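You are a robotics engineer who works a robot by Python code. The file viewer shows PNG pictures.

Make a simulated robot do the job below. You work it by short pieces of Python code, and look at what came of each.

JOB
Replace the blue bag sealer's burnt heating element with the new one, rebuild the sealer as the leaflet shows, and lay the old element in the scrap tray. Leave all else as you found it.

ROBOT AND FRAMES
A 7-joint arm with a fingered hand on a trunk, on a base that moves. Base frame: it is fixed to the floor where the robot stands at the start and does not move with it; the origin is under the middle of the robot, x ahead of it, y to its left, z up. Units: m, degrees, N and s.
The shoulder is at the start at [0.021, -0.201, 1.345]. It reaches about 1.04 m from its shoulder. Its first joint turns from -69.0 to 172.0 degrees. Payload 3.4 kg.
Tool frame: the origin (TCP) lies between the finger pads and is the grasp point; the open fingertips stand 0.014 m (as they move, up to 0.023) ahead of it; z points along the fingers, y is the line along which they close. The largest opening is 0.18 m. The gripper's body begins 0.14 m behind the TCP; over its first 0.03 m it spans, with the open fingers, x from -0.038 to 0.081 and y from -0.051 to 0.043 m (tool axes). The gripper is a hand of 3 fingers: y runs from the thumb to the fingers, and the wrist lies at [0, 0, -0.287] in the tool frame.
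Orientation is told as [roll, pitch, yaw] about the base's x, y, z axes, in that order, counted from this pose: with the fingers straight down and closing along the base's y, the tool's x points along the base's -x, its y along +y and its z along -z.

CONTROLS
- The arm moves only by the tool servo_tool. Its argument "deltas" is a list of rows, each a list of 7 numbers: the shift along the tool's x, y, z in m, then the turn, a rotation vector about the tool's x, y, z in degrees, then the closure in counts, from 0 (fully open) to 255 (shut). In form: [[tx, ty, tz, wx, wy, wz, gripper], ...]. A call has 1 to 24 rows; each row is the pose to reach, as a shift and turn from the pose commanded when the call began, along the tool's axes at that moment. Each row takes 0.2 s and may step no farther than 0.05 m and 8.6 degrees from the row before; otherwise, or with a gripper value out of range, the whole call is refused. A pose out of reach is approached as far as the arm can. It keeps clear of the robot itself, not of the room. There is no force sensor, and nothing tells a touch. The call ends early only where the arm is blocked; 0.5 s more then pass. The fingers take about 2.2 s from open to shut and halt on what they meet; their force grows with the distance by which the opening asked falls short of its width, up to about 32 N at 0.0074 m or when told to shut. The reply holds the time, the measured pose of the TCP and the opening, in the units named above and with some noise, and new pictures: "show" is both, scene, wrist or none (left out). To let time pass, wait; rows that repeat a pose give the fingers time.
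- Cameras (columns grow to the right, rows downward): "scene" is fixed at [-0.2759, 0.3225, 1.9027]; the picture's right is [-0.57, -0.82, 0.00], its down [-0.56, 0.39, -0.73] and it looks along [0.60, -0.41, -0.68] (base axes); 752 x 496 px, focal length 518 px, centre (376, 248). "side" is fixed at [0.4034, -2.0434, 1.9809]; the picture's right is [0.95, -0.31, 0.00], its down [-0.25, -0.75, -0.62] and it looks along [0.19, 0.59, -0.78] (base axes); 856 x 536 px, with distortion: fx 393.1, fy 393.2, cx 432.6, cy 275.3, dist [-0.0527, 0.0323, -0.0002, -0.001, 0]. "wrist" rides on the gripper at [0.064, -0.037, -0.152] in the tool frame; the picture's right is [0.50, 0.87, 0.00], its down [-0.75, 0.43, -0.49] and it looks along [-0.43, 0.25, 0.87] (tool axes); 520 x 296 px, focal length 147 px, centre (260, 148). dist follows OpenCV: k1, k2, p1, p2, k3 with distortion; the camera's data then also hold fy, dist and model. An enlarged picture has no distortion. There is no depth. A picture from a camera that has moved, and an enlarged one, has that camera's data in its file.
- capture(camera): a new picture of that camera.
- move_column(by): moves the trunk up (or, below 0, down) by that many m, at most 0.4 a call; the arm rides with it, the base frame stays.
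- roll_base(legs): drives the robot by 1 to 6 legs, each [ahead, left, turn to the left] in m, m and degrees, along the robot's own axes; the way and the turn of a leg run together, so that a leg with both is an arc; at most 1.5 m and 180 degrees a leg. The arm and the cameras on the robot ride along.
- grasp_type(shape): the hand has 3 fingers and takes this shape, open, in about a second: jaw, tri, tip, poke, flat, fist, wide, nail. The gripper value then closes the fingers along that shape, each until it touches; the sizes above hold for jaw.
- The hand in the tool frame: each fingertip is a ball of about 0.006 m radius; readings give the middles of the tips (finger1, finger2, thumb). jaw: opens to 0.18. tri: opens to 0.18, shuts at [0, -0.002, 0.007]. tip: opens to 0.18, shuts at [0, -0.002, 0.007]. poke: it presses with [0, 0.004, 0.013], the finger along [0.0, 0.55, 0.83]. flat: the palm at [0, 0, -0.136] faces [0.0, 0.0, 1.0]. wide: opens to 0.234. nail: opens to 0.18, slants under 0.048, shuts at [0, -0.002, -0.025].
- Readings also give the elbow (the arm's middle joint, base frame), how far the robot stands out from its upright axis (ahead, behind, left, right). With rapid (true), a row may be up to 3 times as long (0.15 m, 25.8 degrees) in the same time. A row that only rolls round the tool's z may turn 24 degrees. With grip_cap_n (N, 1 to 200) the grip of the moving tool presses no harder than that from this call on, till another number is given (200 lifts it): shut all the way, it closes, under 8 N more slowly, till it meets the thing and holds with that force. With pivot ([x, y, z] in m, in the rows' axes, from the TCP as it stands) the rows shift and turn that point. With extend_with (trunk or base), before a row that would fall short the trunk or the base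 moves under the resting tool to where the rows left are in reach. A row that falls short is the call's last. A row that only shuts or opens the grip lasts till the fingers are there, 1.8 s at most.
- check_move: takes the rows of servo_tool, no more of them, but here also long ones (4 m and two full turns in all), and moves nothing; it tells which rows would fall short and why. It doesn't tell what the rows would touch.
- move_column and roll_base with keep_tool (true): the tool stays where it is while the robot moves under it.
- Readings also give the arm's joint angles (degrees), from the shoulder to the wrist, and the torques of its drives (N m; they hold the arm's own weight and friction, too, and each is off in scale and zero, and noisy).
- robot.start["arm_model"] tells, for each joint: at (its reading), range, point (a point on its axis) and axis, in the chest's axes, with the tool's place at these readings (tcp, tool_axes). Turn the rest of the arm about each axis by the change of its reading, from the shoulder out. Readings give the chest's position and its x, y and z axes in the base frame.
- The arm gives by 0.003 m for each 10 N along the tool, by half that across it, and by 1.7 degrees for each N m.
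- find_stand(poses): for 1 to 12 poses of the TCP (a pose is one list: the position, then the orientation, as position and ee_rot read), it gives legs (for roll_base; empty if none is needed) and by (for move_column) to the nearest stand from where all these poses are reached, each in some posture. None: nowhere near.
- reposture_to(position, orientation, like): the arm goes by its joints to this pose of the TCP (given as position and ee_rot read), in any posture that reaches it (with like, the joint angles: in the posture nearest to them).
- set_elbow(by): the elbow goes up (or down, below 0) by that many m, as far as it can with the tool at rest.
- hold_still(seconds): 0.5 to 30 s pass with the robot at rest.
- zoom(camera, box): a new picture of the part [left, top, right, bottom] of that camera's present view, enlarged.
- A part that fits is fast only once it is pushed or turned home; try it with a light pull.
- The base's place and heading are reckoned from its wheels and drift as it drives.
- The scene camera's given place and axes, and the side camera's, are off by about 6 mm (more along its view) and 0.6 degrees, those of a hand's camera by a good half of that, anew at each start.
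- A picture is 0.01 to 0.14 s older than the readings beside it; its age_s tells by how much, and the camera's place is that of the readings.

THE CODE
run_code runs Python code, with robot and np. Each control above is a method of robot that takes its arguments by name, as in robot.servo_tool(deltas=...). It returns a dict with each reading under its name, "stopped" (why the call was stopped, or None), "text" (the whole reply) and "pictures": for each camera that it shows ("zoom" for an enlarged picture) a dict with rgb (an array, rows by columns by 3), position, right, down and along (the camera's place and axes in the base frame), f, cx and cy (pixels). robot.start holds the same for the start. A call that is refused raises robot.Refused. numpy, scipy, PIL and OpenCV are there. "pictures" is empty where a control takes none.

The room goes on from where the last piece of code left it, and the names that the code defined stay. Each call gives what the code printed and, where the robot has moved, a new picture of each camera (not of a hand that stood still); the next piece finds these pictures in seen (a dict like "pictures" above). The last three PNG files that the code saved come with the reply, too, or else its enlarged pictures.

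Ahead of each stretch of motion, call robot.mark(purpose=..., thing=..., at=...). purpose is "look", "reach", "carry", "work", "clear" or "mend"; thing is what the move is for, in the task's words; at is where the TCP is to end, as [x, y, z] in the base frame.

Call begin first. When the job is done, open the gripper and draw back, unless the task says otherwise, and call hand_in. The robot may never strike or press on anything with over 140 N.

Request:
begin()

```text
The code runs in /workdir/runs/start0.
time_s: 0.0
position: [0.4133, -0.4819, 1.0929]
ee_rot: [0.1, 0.0, -0.1]
finger_gap: 0.1798
shape: jaw
fingertips: [[0.083, 0.0482, 0.0071], [-0.0834, 0.0475, 0.0063], [-0.0007, -0.0961, 0.007]]
joint angles: [45.6, 85.1, -36.3, 99.4, -92.3, 99.6, 102.3]
joint torques: [10.21, 14.08, 9.37, 1.25, 0.96, 0.09, -0.05]
elbow: [0.0777, -0.5834, 1.3265]
trunk travel left (down, up): [-0.451, 0.092]
robot x, y, heading: [-0.0008, -0.0026, -0.1]
stands out: [0.506, 0.256, 0.238, 0.656]
chest position: [0.0034, -0.0091, 1.3446]
chest axes: [[1.0, 0.0, -0.0063], [0.0, 1.0, 0.0063], [0.0063, -0.0063, 1.0]]
at 0 s; pictures: scene, wrist, side
```

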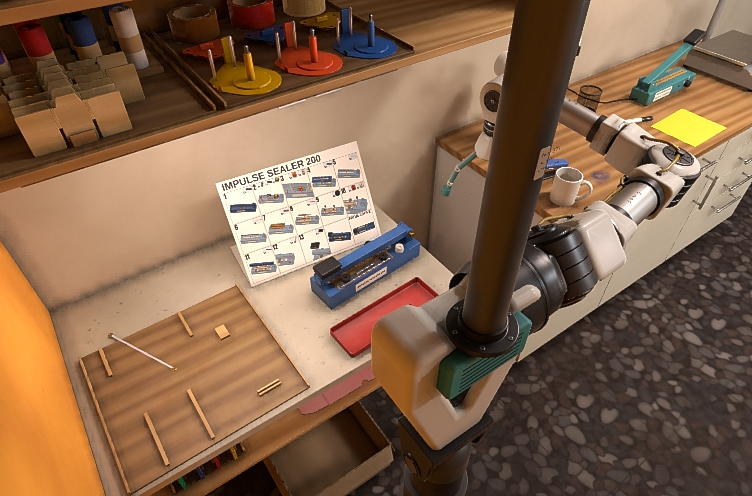

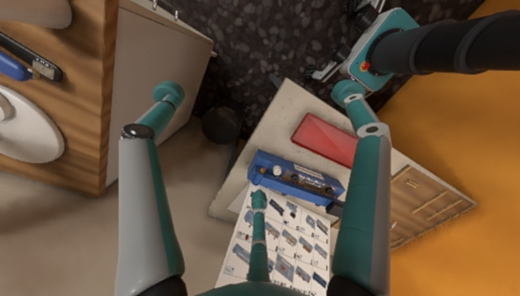

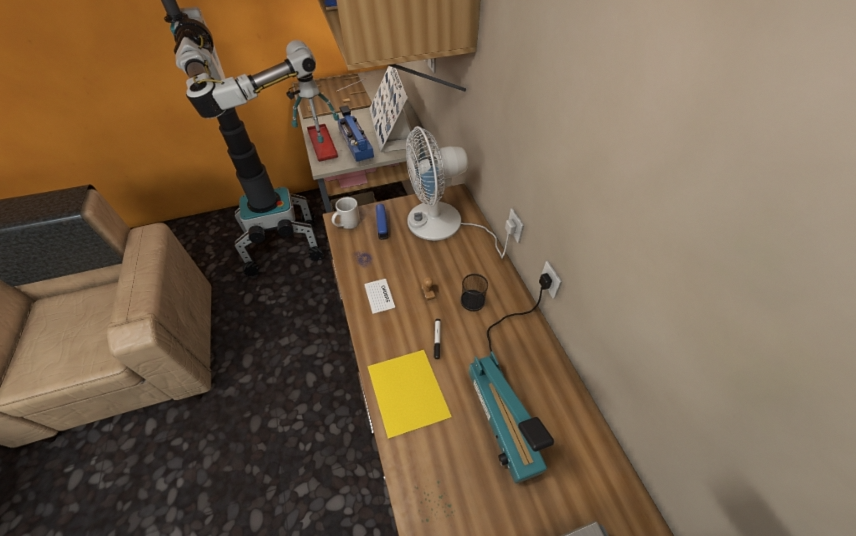

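```python
from PIL import Image
import json
print(robot.start.keys())
print(robot.start['arm_model'])
def z(cam, box, name):
    r = robot.zoom(camera=cam, box=box)
    p = r['pictures']['zoom']
    Image.fromarray(p['rgb']).save(name)
    print(name, p['rgb'].shape, {k:v for k,v in p.items() if k!='rgb'})
    return p
p1=z('scene',[210,135,390,290],'leaf.png')
p2=z('scene',[300,205,430,315],'sealer.png')
p3=z('scene',[70,275,320,496],'board.png')
```

```text
dict_keys(['stopped', 'text', 'time_s', 'position', 'ee_rot', 'finger_gap', 'shape', 'fingertips', 'joint angles', 'joint torques', 'elbow', 'trunk travel left (down, up)', 'robot x, y, heading', 'stands out', 'chest position', 'chest axes', 'pictures', 'arm_model'])
{'at': [45.62, 85.14, -36.34, 99.36, -92.26, 99.56, 102.34], 'range': [[-66.0, 170.0], [-23.0, 147.0], [-147.0, 147.0], [2.0, 144.0], [-164.0, 164.0], [-115.0, 115.0], [-172.0, 172.0]], 'point': [[0.0178, -0.1176, 0.0013], [0.0178, -0.1925, 0.0018], [0.0247, -0.3076, -0.0043], [0.0727, -0.5744, -0.0133], [0.1891, -0.5815, 0.0053], [0.4073, -0.4653, 0.0456], [0.4077, -0.466, -0.0094]], 'axis': [[0.0, -1.0, 0.0063], [-0.6982, -0.0045, -0.7158], [0.0606, -0.9968, -0.0529], [-0.1609, -0.062, 0.985], [0.9621, 0.2127, 0.1705], [-0.2136, 0.9768, -0.0134], [0.0072, -0.0122, -0.9999]], 'slides': [False, False, False, False, False, False, False], 'tcp': [0.4094, -0.4688, -0.2416], 'tool_axes': [[-1.0, 0.0001, -0.0072], [0.0002, 0.9999, -0.0122], [0.0072, -0.0122, -0.9999]]}
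leaf.png (496, 752, 3) {'position': array([-0.2759,  0.3225,  1.9027]), 'right': array([-0.5669, -0.8238,  0.    ]), 'down': array([-0.5632,  0.3876, -0.7297]), 'along': array([ 0.6011, -0.4137, -0.6837]), 'f': 1656.9, 'cx': 619.2, 'cy': 361.6, 'age_s': 0.11}
sealer.png (496, 752, 3) {'position': array([-0.2759,  0.3225,  1.9027]), 'right': array([-0.5669, -0.8238,  0.    ]), 'down': array([-0.5632,  0.3876, -0.7297]), 'along': array([ 0.6011, -0.4137, -0.6837]), 'f': 2334.8, 'cx': 425.6, 'cy': 193.9, 'age_s': 0.11}
board.png (496, 752, 3) {'position': array([-0.2759,  0.3225,  1.9027]), 'right': array([-0.5669, -0.8238,  0.    ]), 'down': array([-0.5632,  0.3876, -0.7297]), 'along': array([ 0.6011, -0.4137, -0.6837]), 'f': 1162.1, 'cx': 782.2, 'cy': -60.6, 'age_s': 0.11}
at 0 s; pictures: leaf.png, sealer.png, board.png
```

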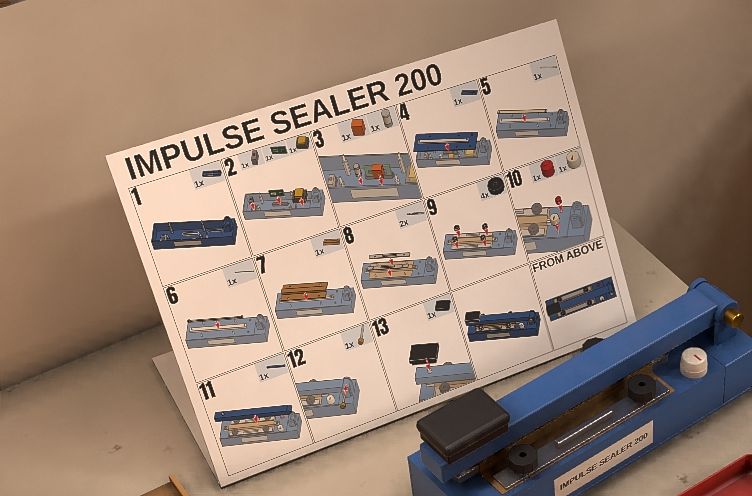

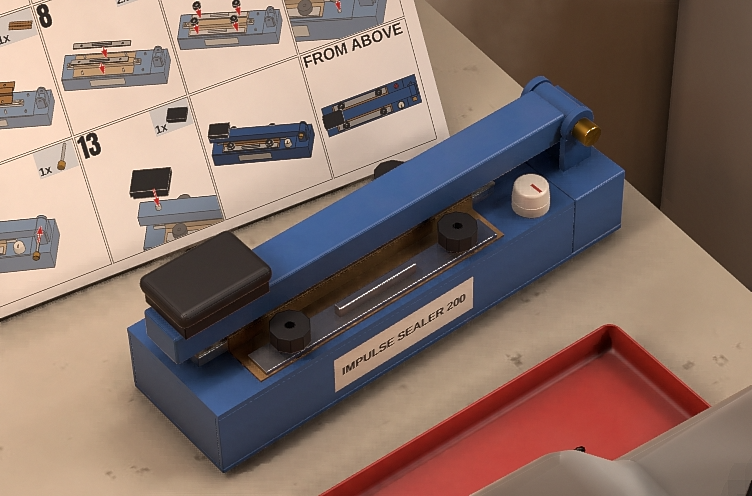

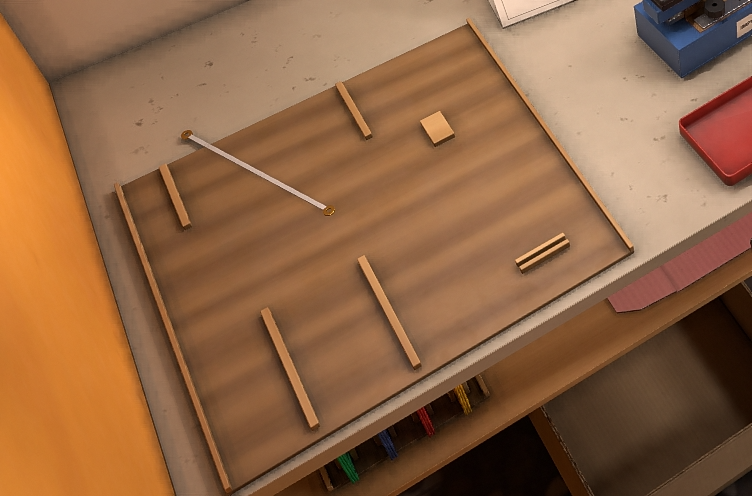

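```python
def zz(cam, box, name, scale=2):
    r = robot.zoom(camera=cam, box=box)
    p = r['pictures']['zoom']
    im=Image.fromarray(p['rgb'])
    im=im.resize((int(im.width*scale),int(im.height*scale)),Image.LANCZOS)
    im.save(name)
    print(name, p['rgb'].shape, {k:v for k,v in p.items() if k in('f','cx','cy')})
    return p
p=zz('scene',[215,165,300,221],'l1.png')
p=zz('scene',[285,150,370,206],'l2.png')
p=zz('scene',[225,205,310,261],'l3.png')
```

```text
l1.png (496, 752, 3) {'f': 4580.9, 'cx': 1424.4, 'cy': 734.6}
l2.png (496, 752, 3) {'f': 4580.9, 'cx': 805.1, 'cy': 867.3}
l3.png (496, 752, 3) {'f': 4580.9, 'cx': 1335.9, 'cy': 380.7}
at 0 s; pictures: l1.png, l2.png, l3.png
```

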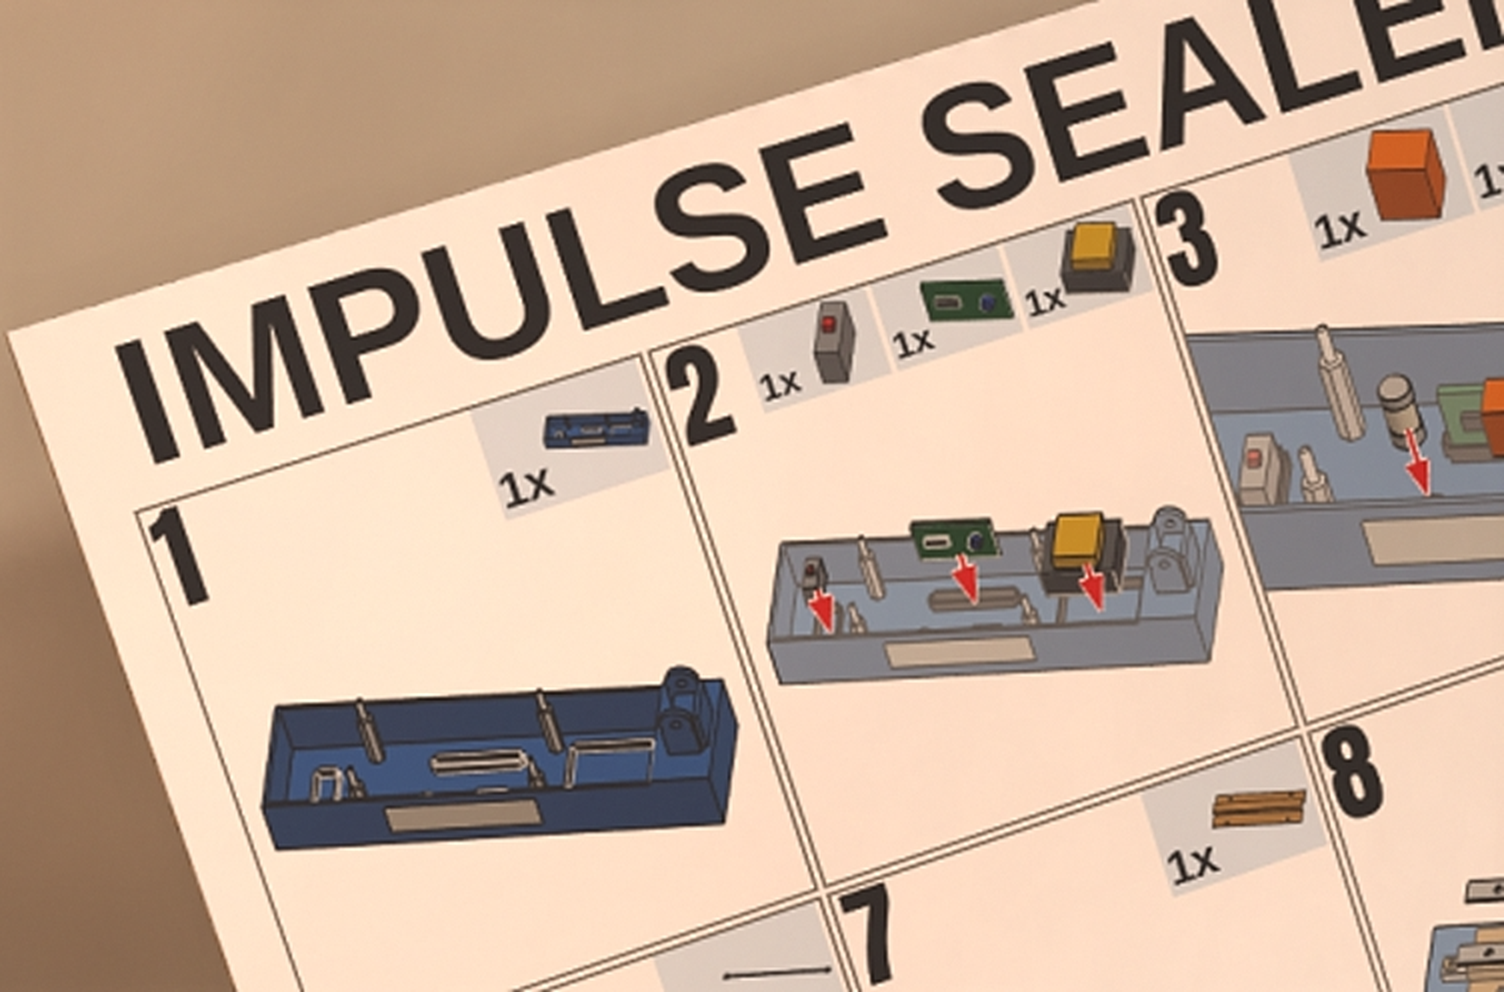

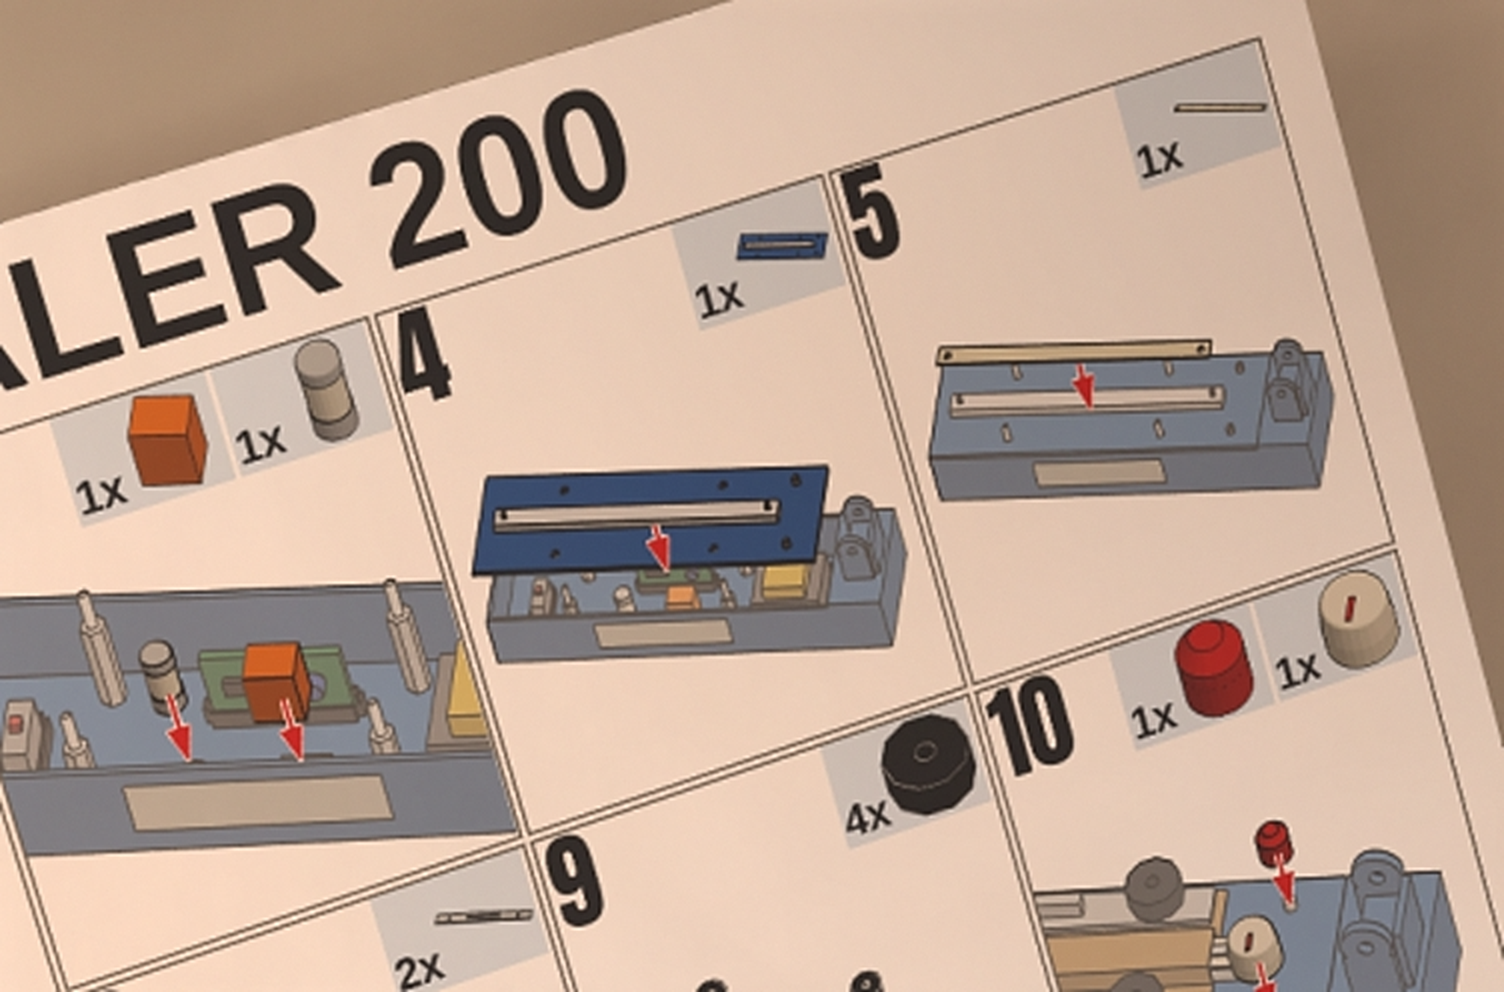

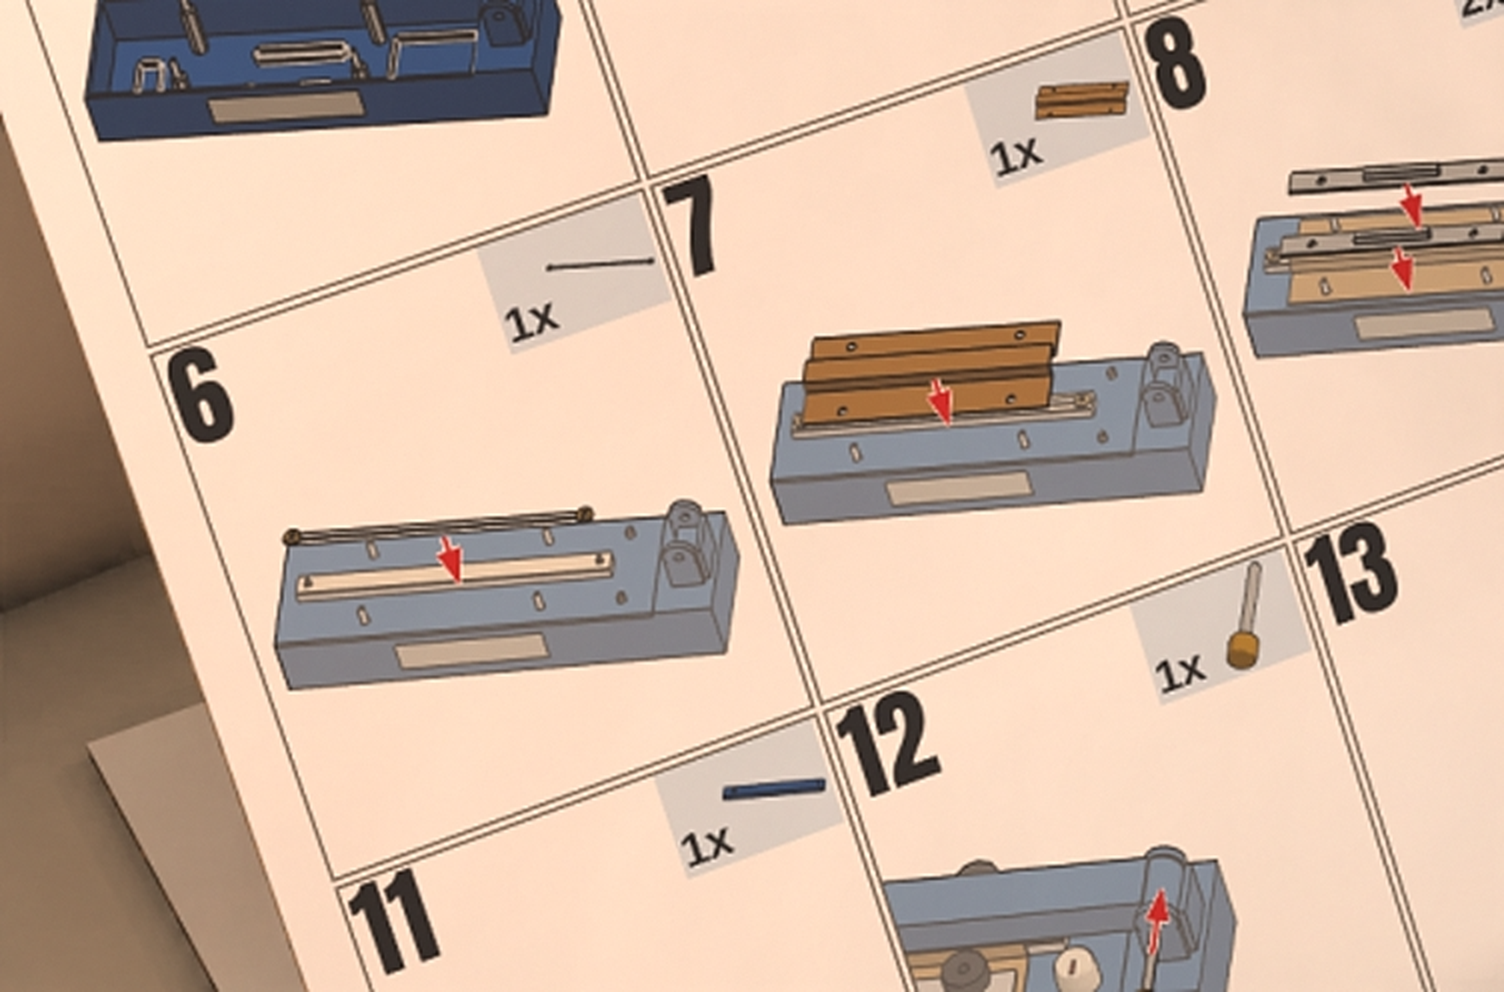

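```python
p=zz('scene',[295,185,380,241],'l4.png')
p=zz('scene',[235,230,320,286],'l5.png')
p=zz('scene',[300,208,385,264],'l6.png')
```

```text
l4.png (496, 752, 3) {'f': 4580.9, 'cx': 716.6, 'cy': 557.6}
l5.png (496, 752, 3) {'f': 4580.9, 'cx': 1247.4, 'cy': 159.5}
l6.png (496, 752, 3) {'f': 4580.9, 'cx': 672.4, 'cy': 354.2}
at 0 s; pictures: l4.png, l5.png, l6.png
```

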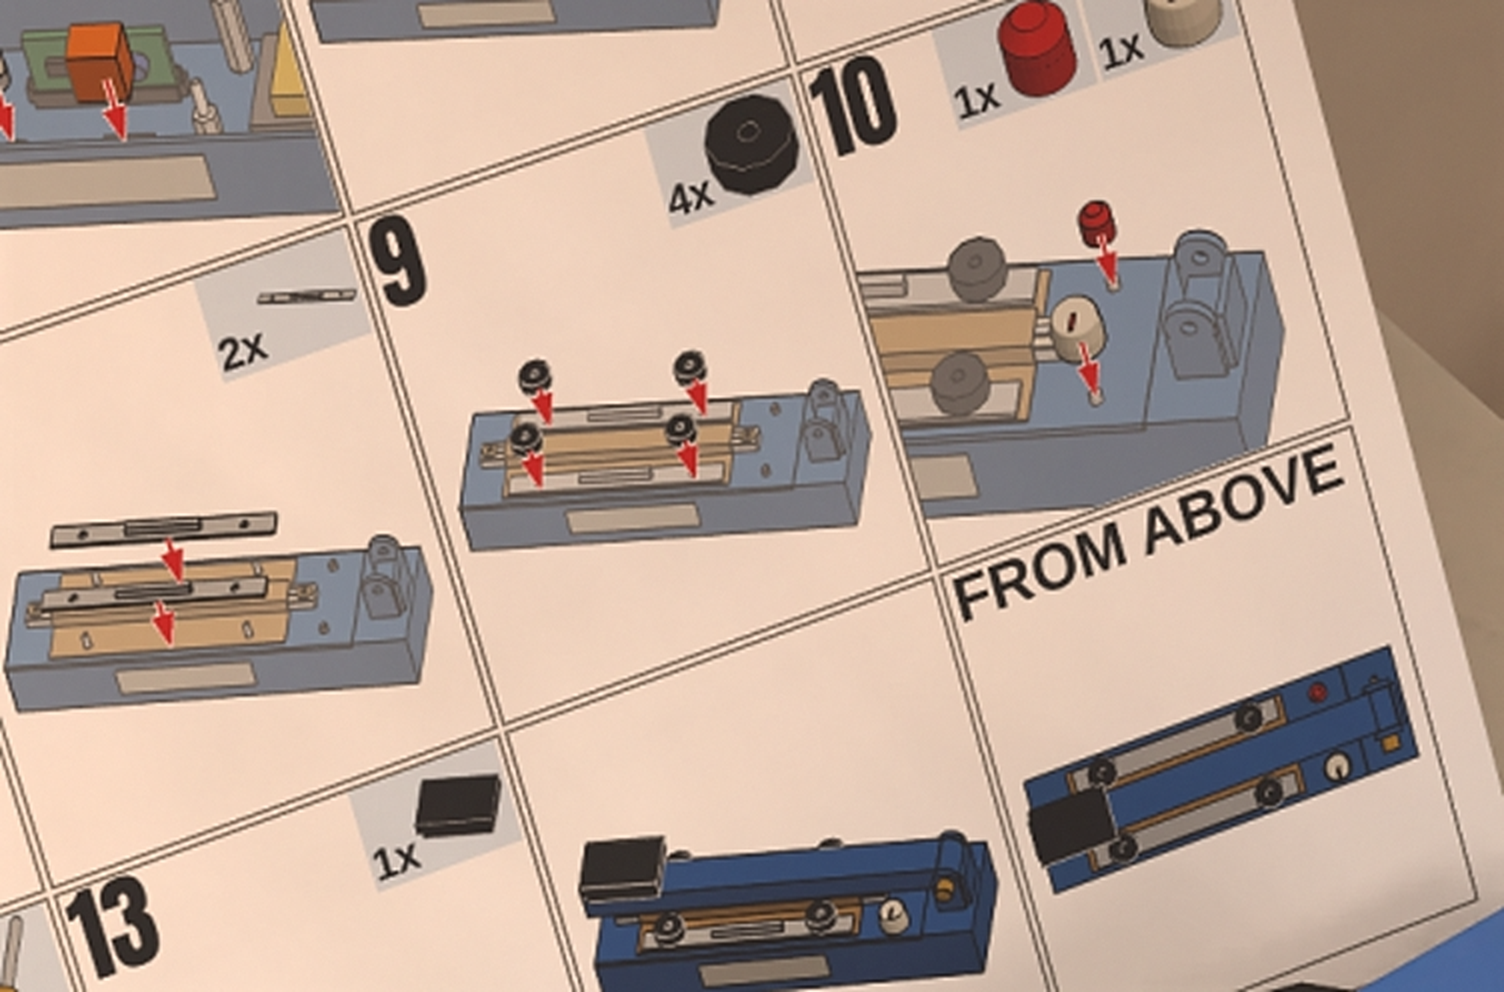

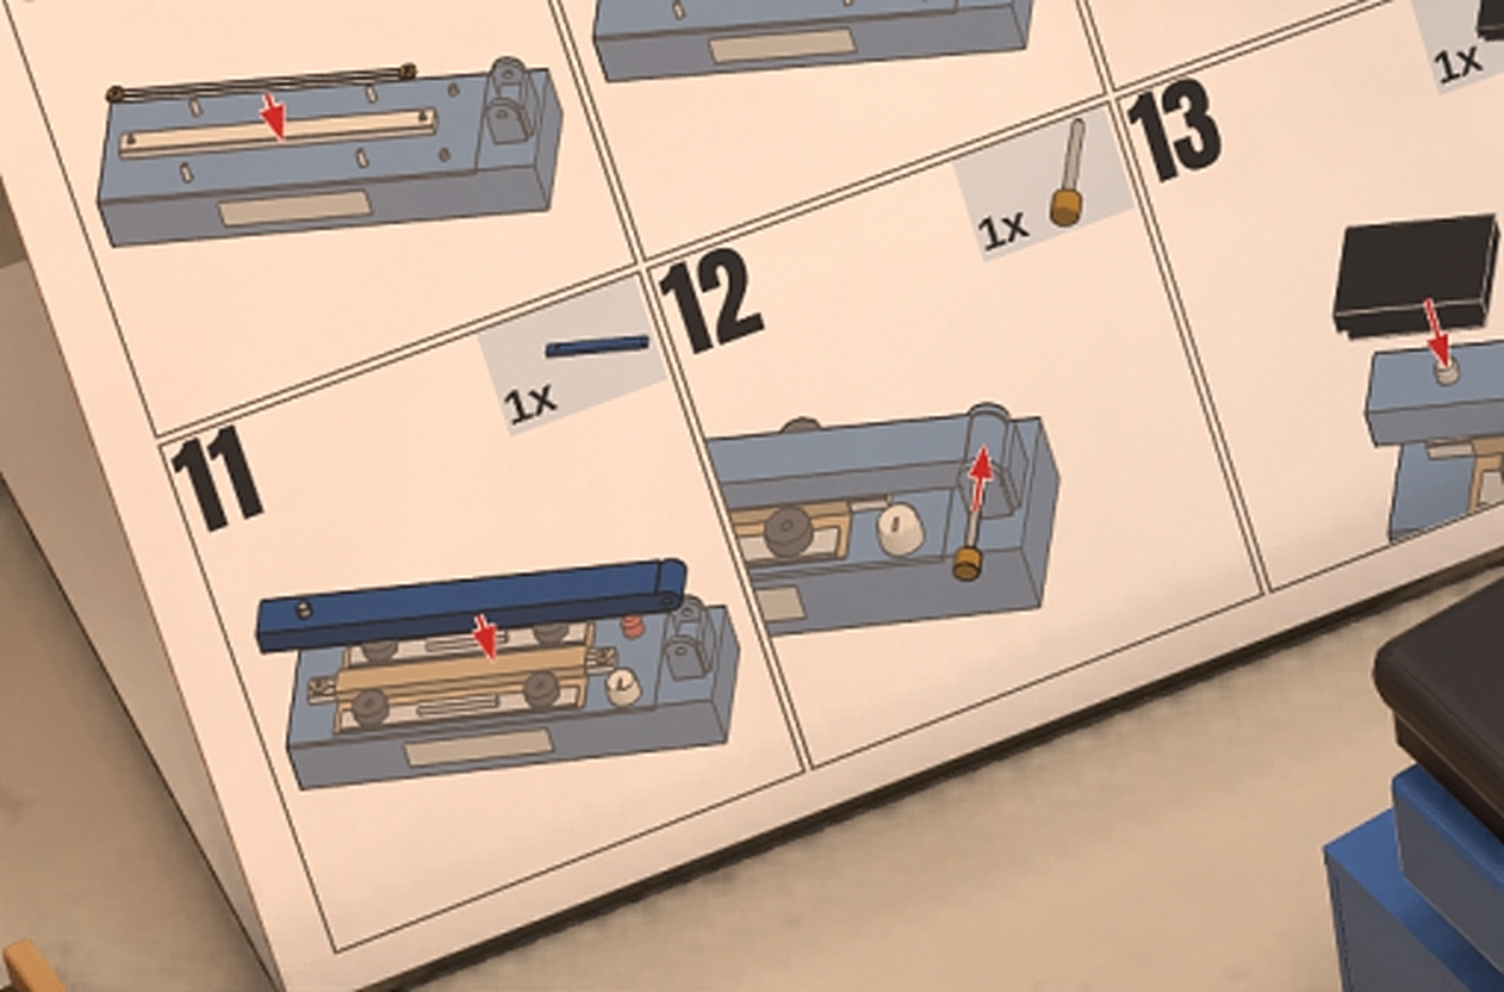

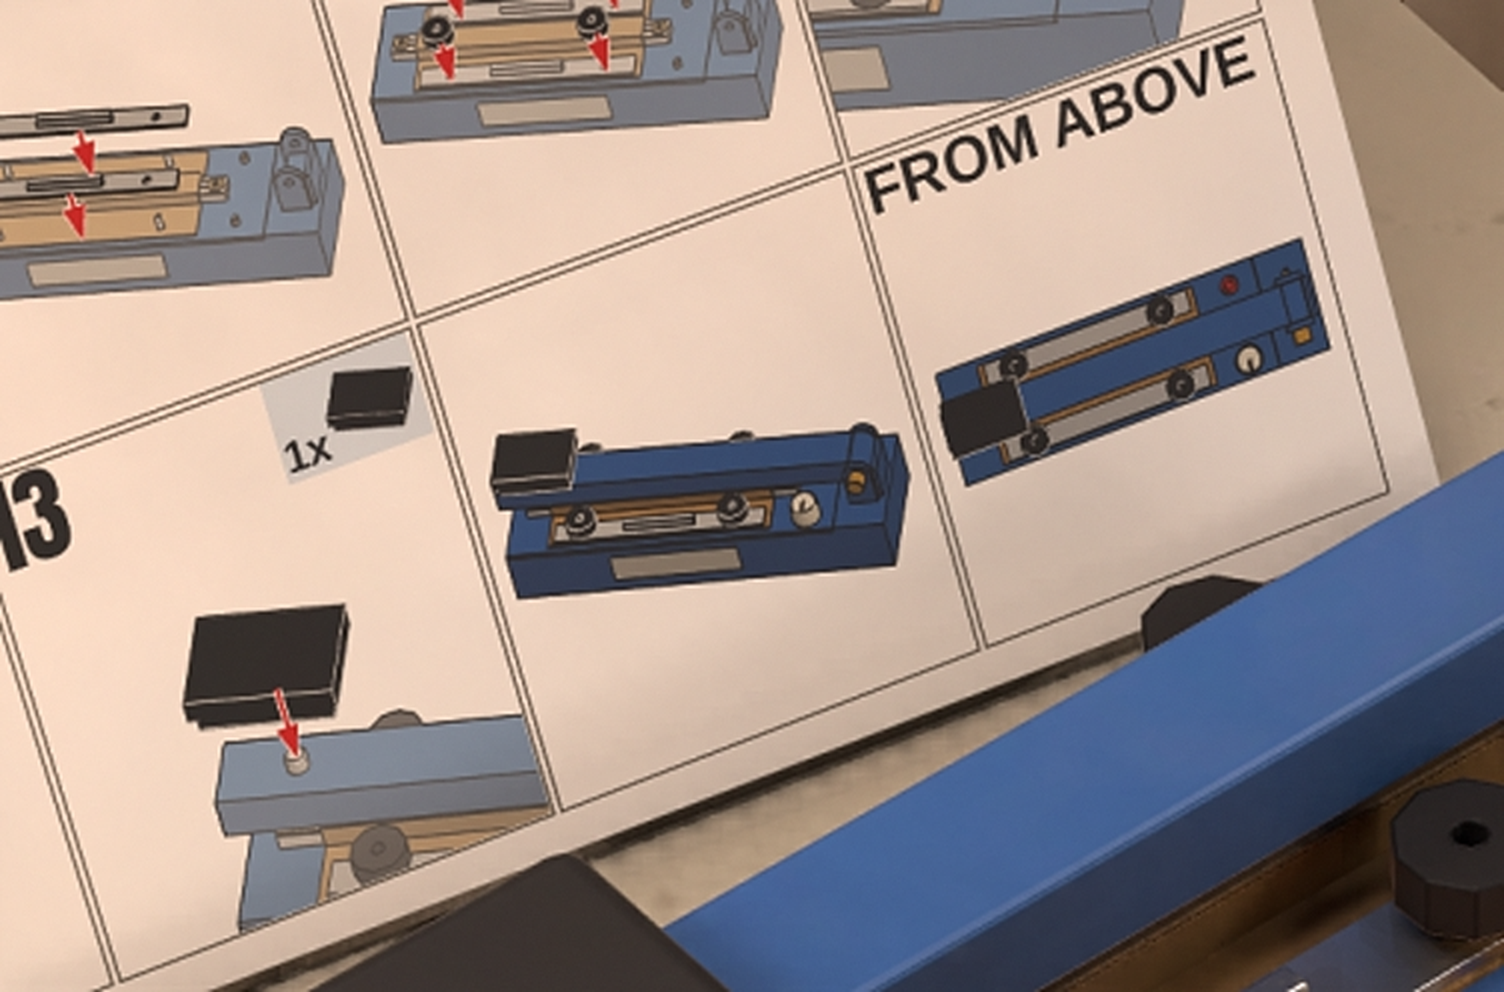

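```python
p=zz('scene',[90,310,200,385],'a1.png')
p=zz('scene',[305,240,385,312],'a2.png')
p=zz('scene',[350,212,430,280],'a3.png')
```

```text
a1.png (496, 752, 3) {'f': 3424.3, 'cx': 1903.7, 'cy': -410.0}
a2.png (496, 752, 3) {'f': 3567.0, 'cx': 589.6, 'cy': 55.1}
a3.png (496, 752, 3) {'f': 3776.8, 'cx': 273.9, 'cy': 262.6}
at 0 s; pictures: a1.png, a2.png, a3.png
```

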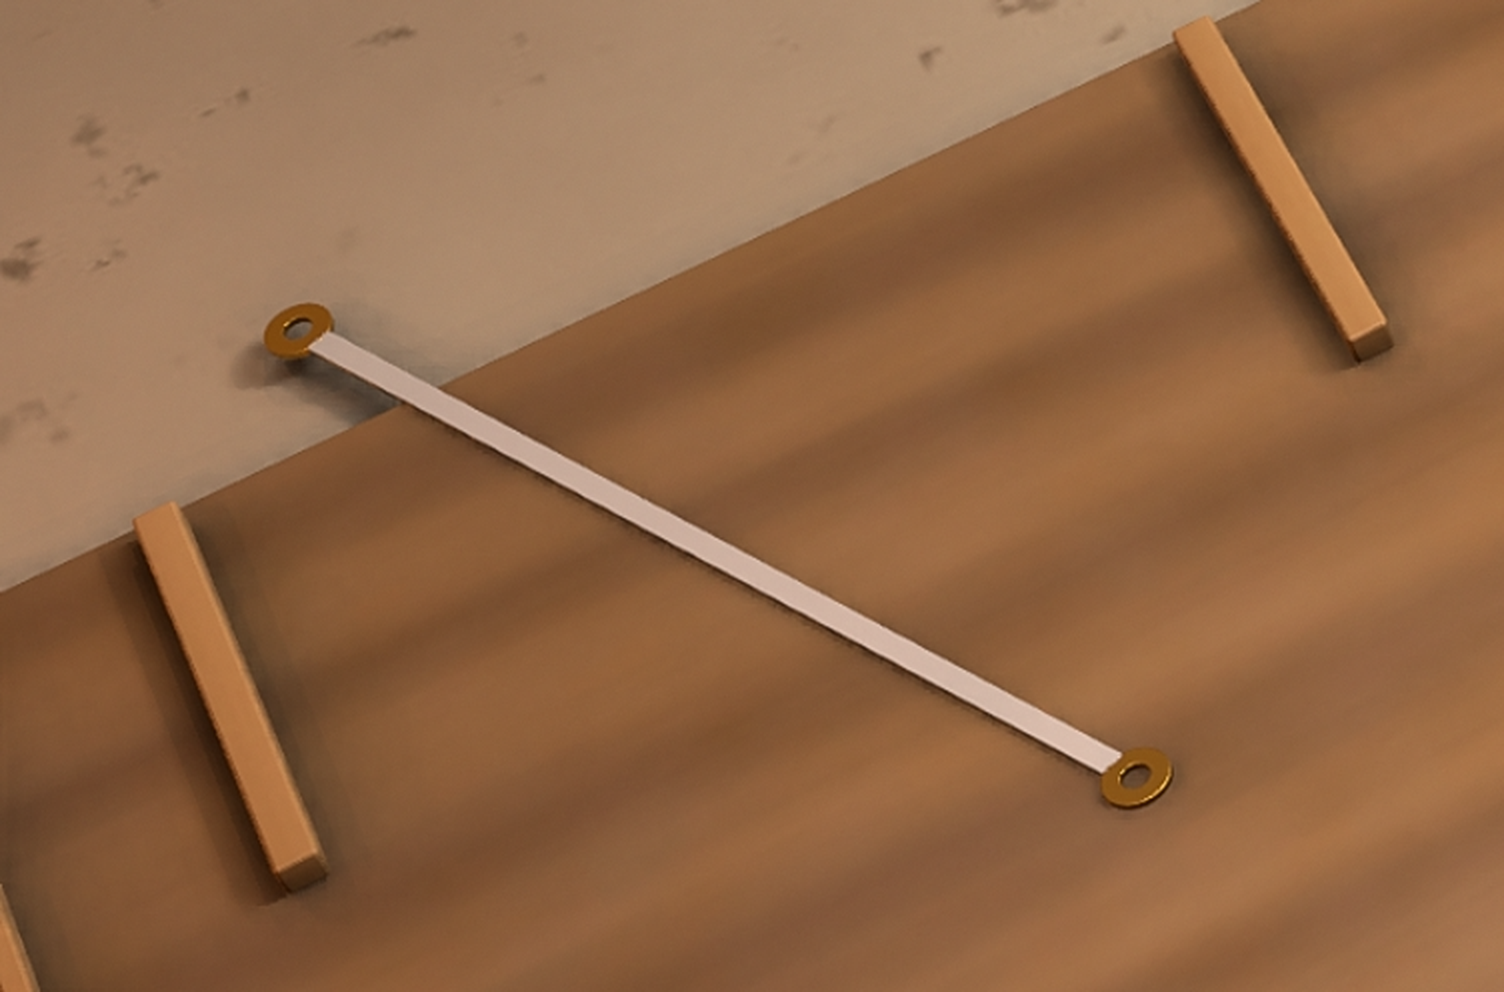

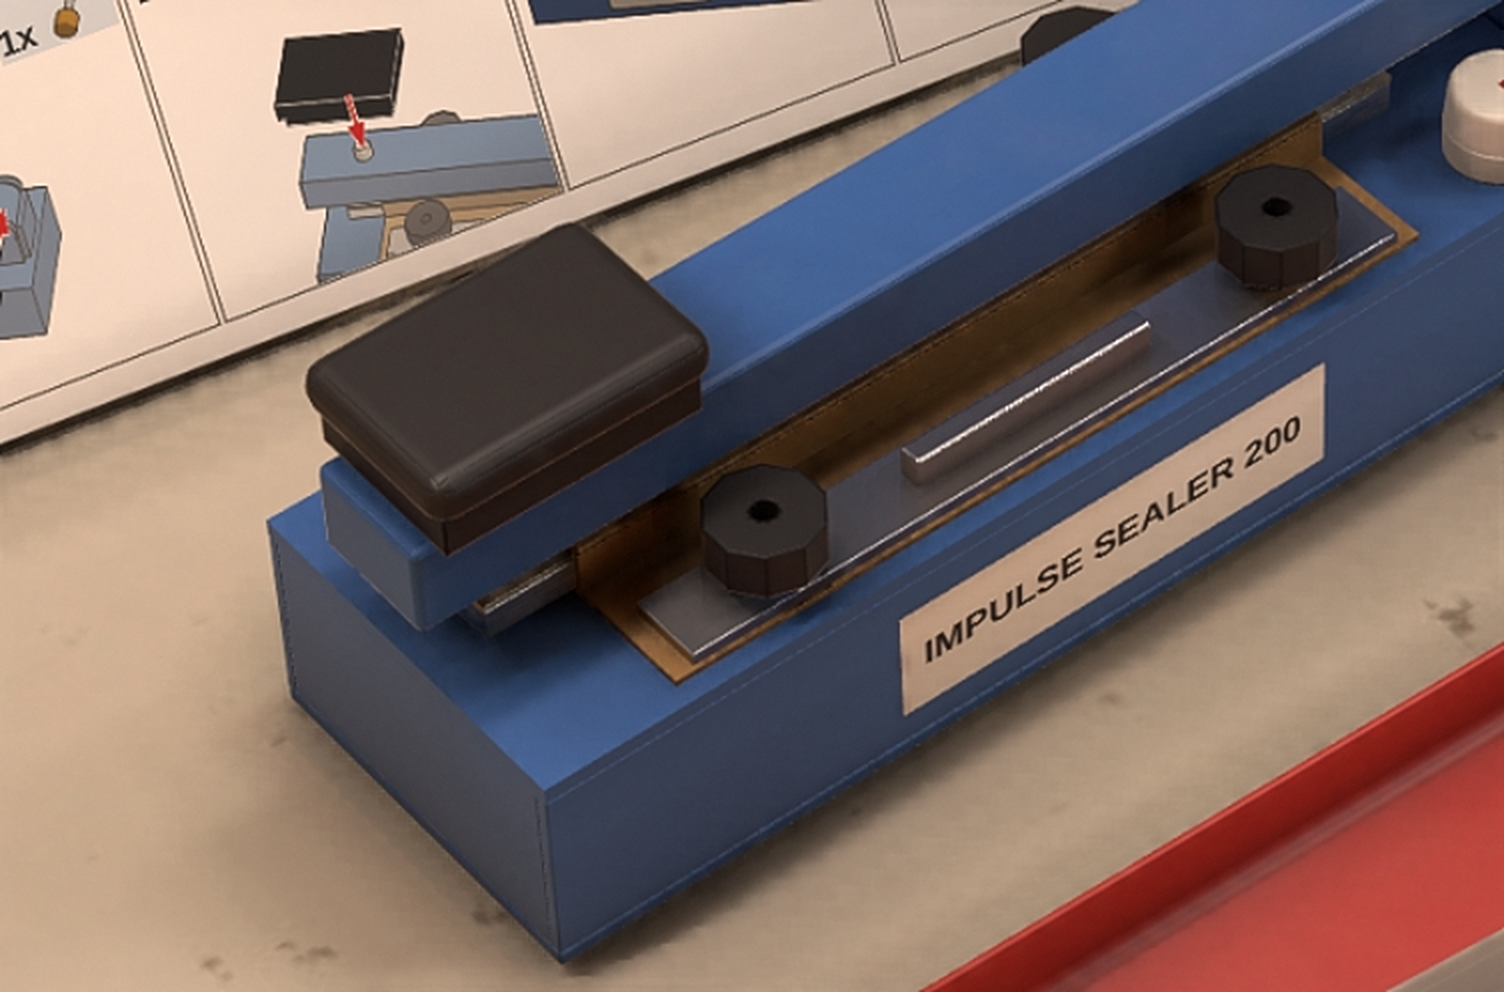

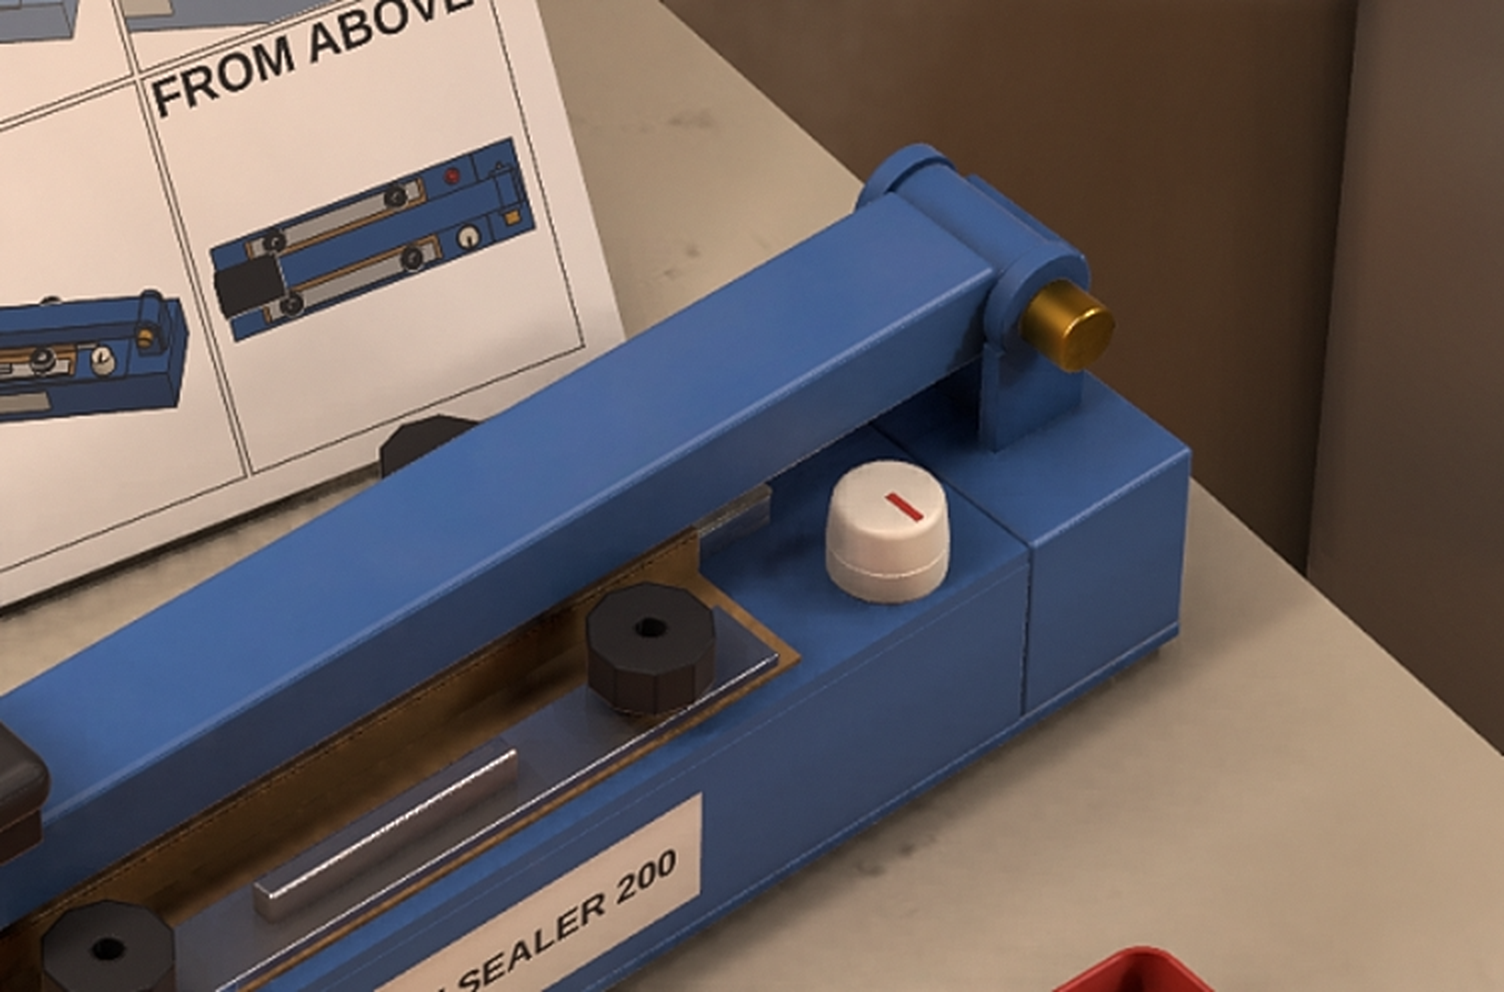

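```python
p=zz('side',[280,60,420,180],'b1.png')
p=zz('side',[300,90,400,170],'b2.png')
p=zz('wrist',[230,100,480,260],'b3.png')
```

```text
b1.png (537, 856, 3) {'f': 1712.0, 'cx': 792.8, 'cy': 952.7}
b2.png (537, 856, 3) {'f': 2568.9, 'cx': 973.5, 'cy': 1226.9}
b3.png (296, 520, 3) {'f': 272.6, 'cx': 84.2, 'cy': 88.8}
at 0 s; pictures: b1.png, b2.png, b3.png
```

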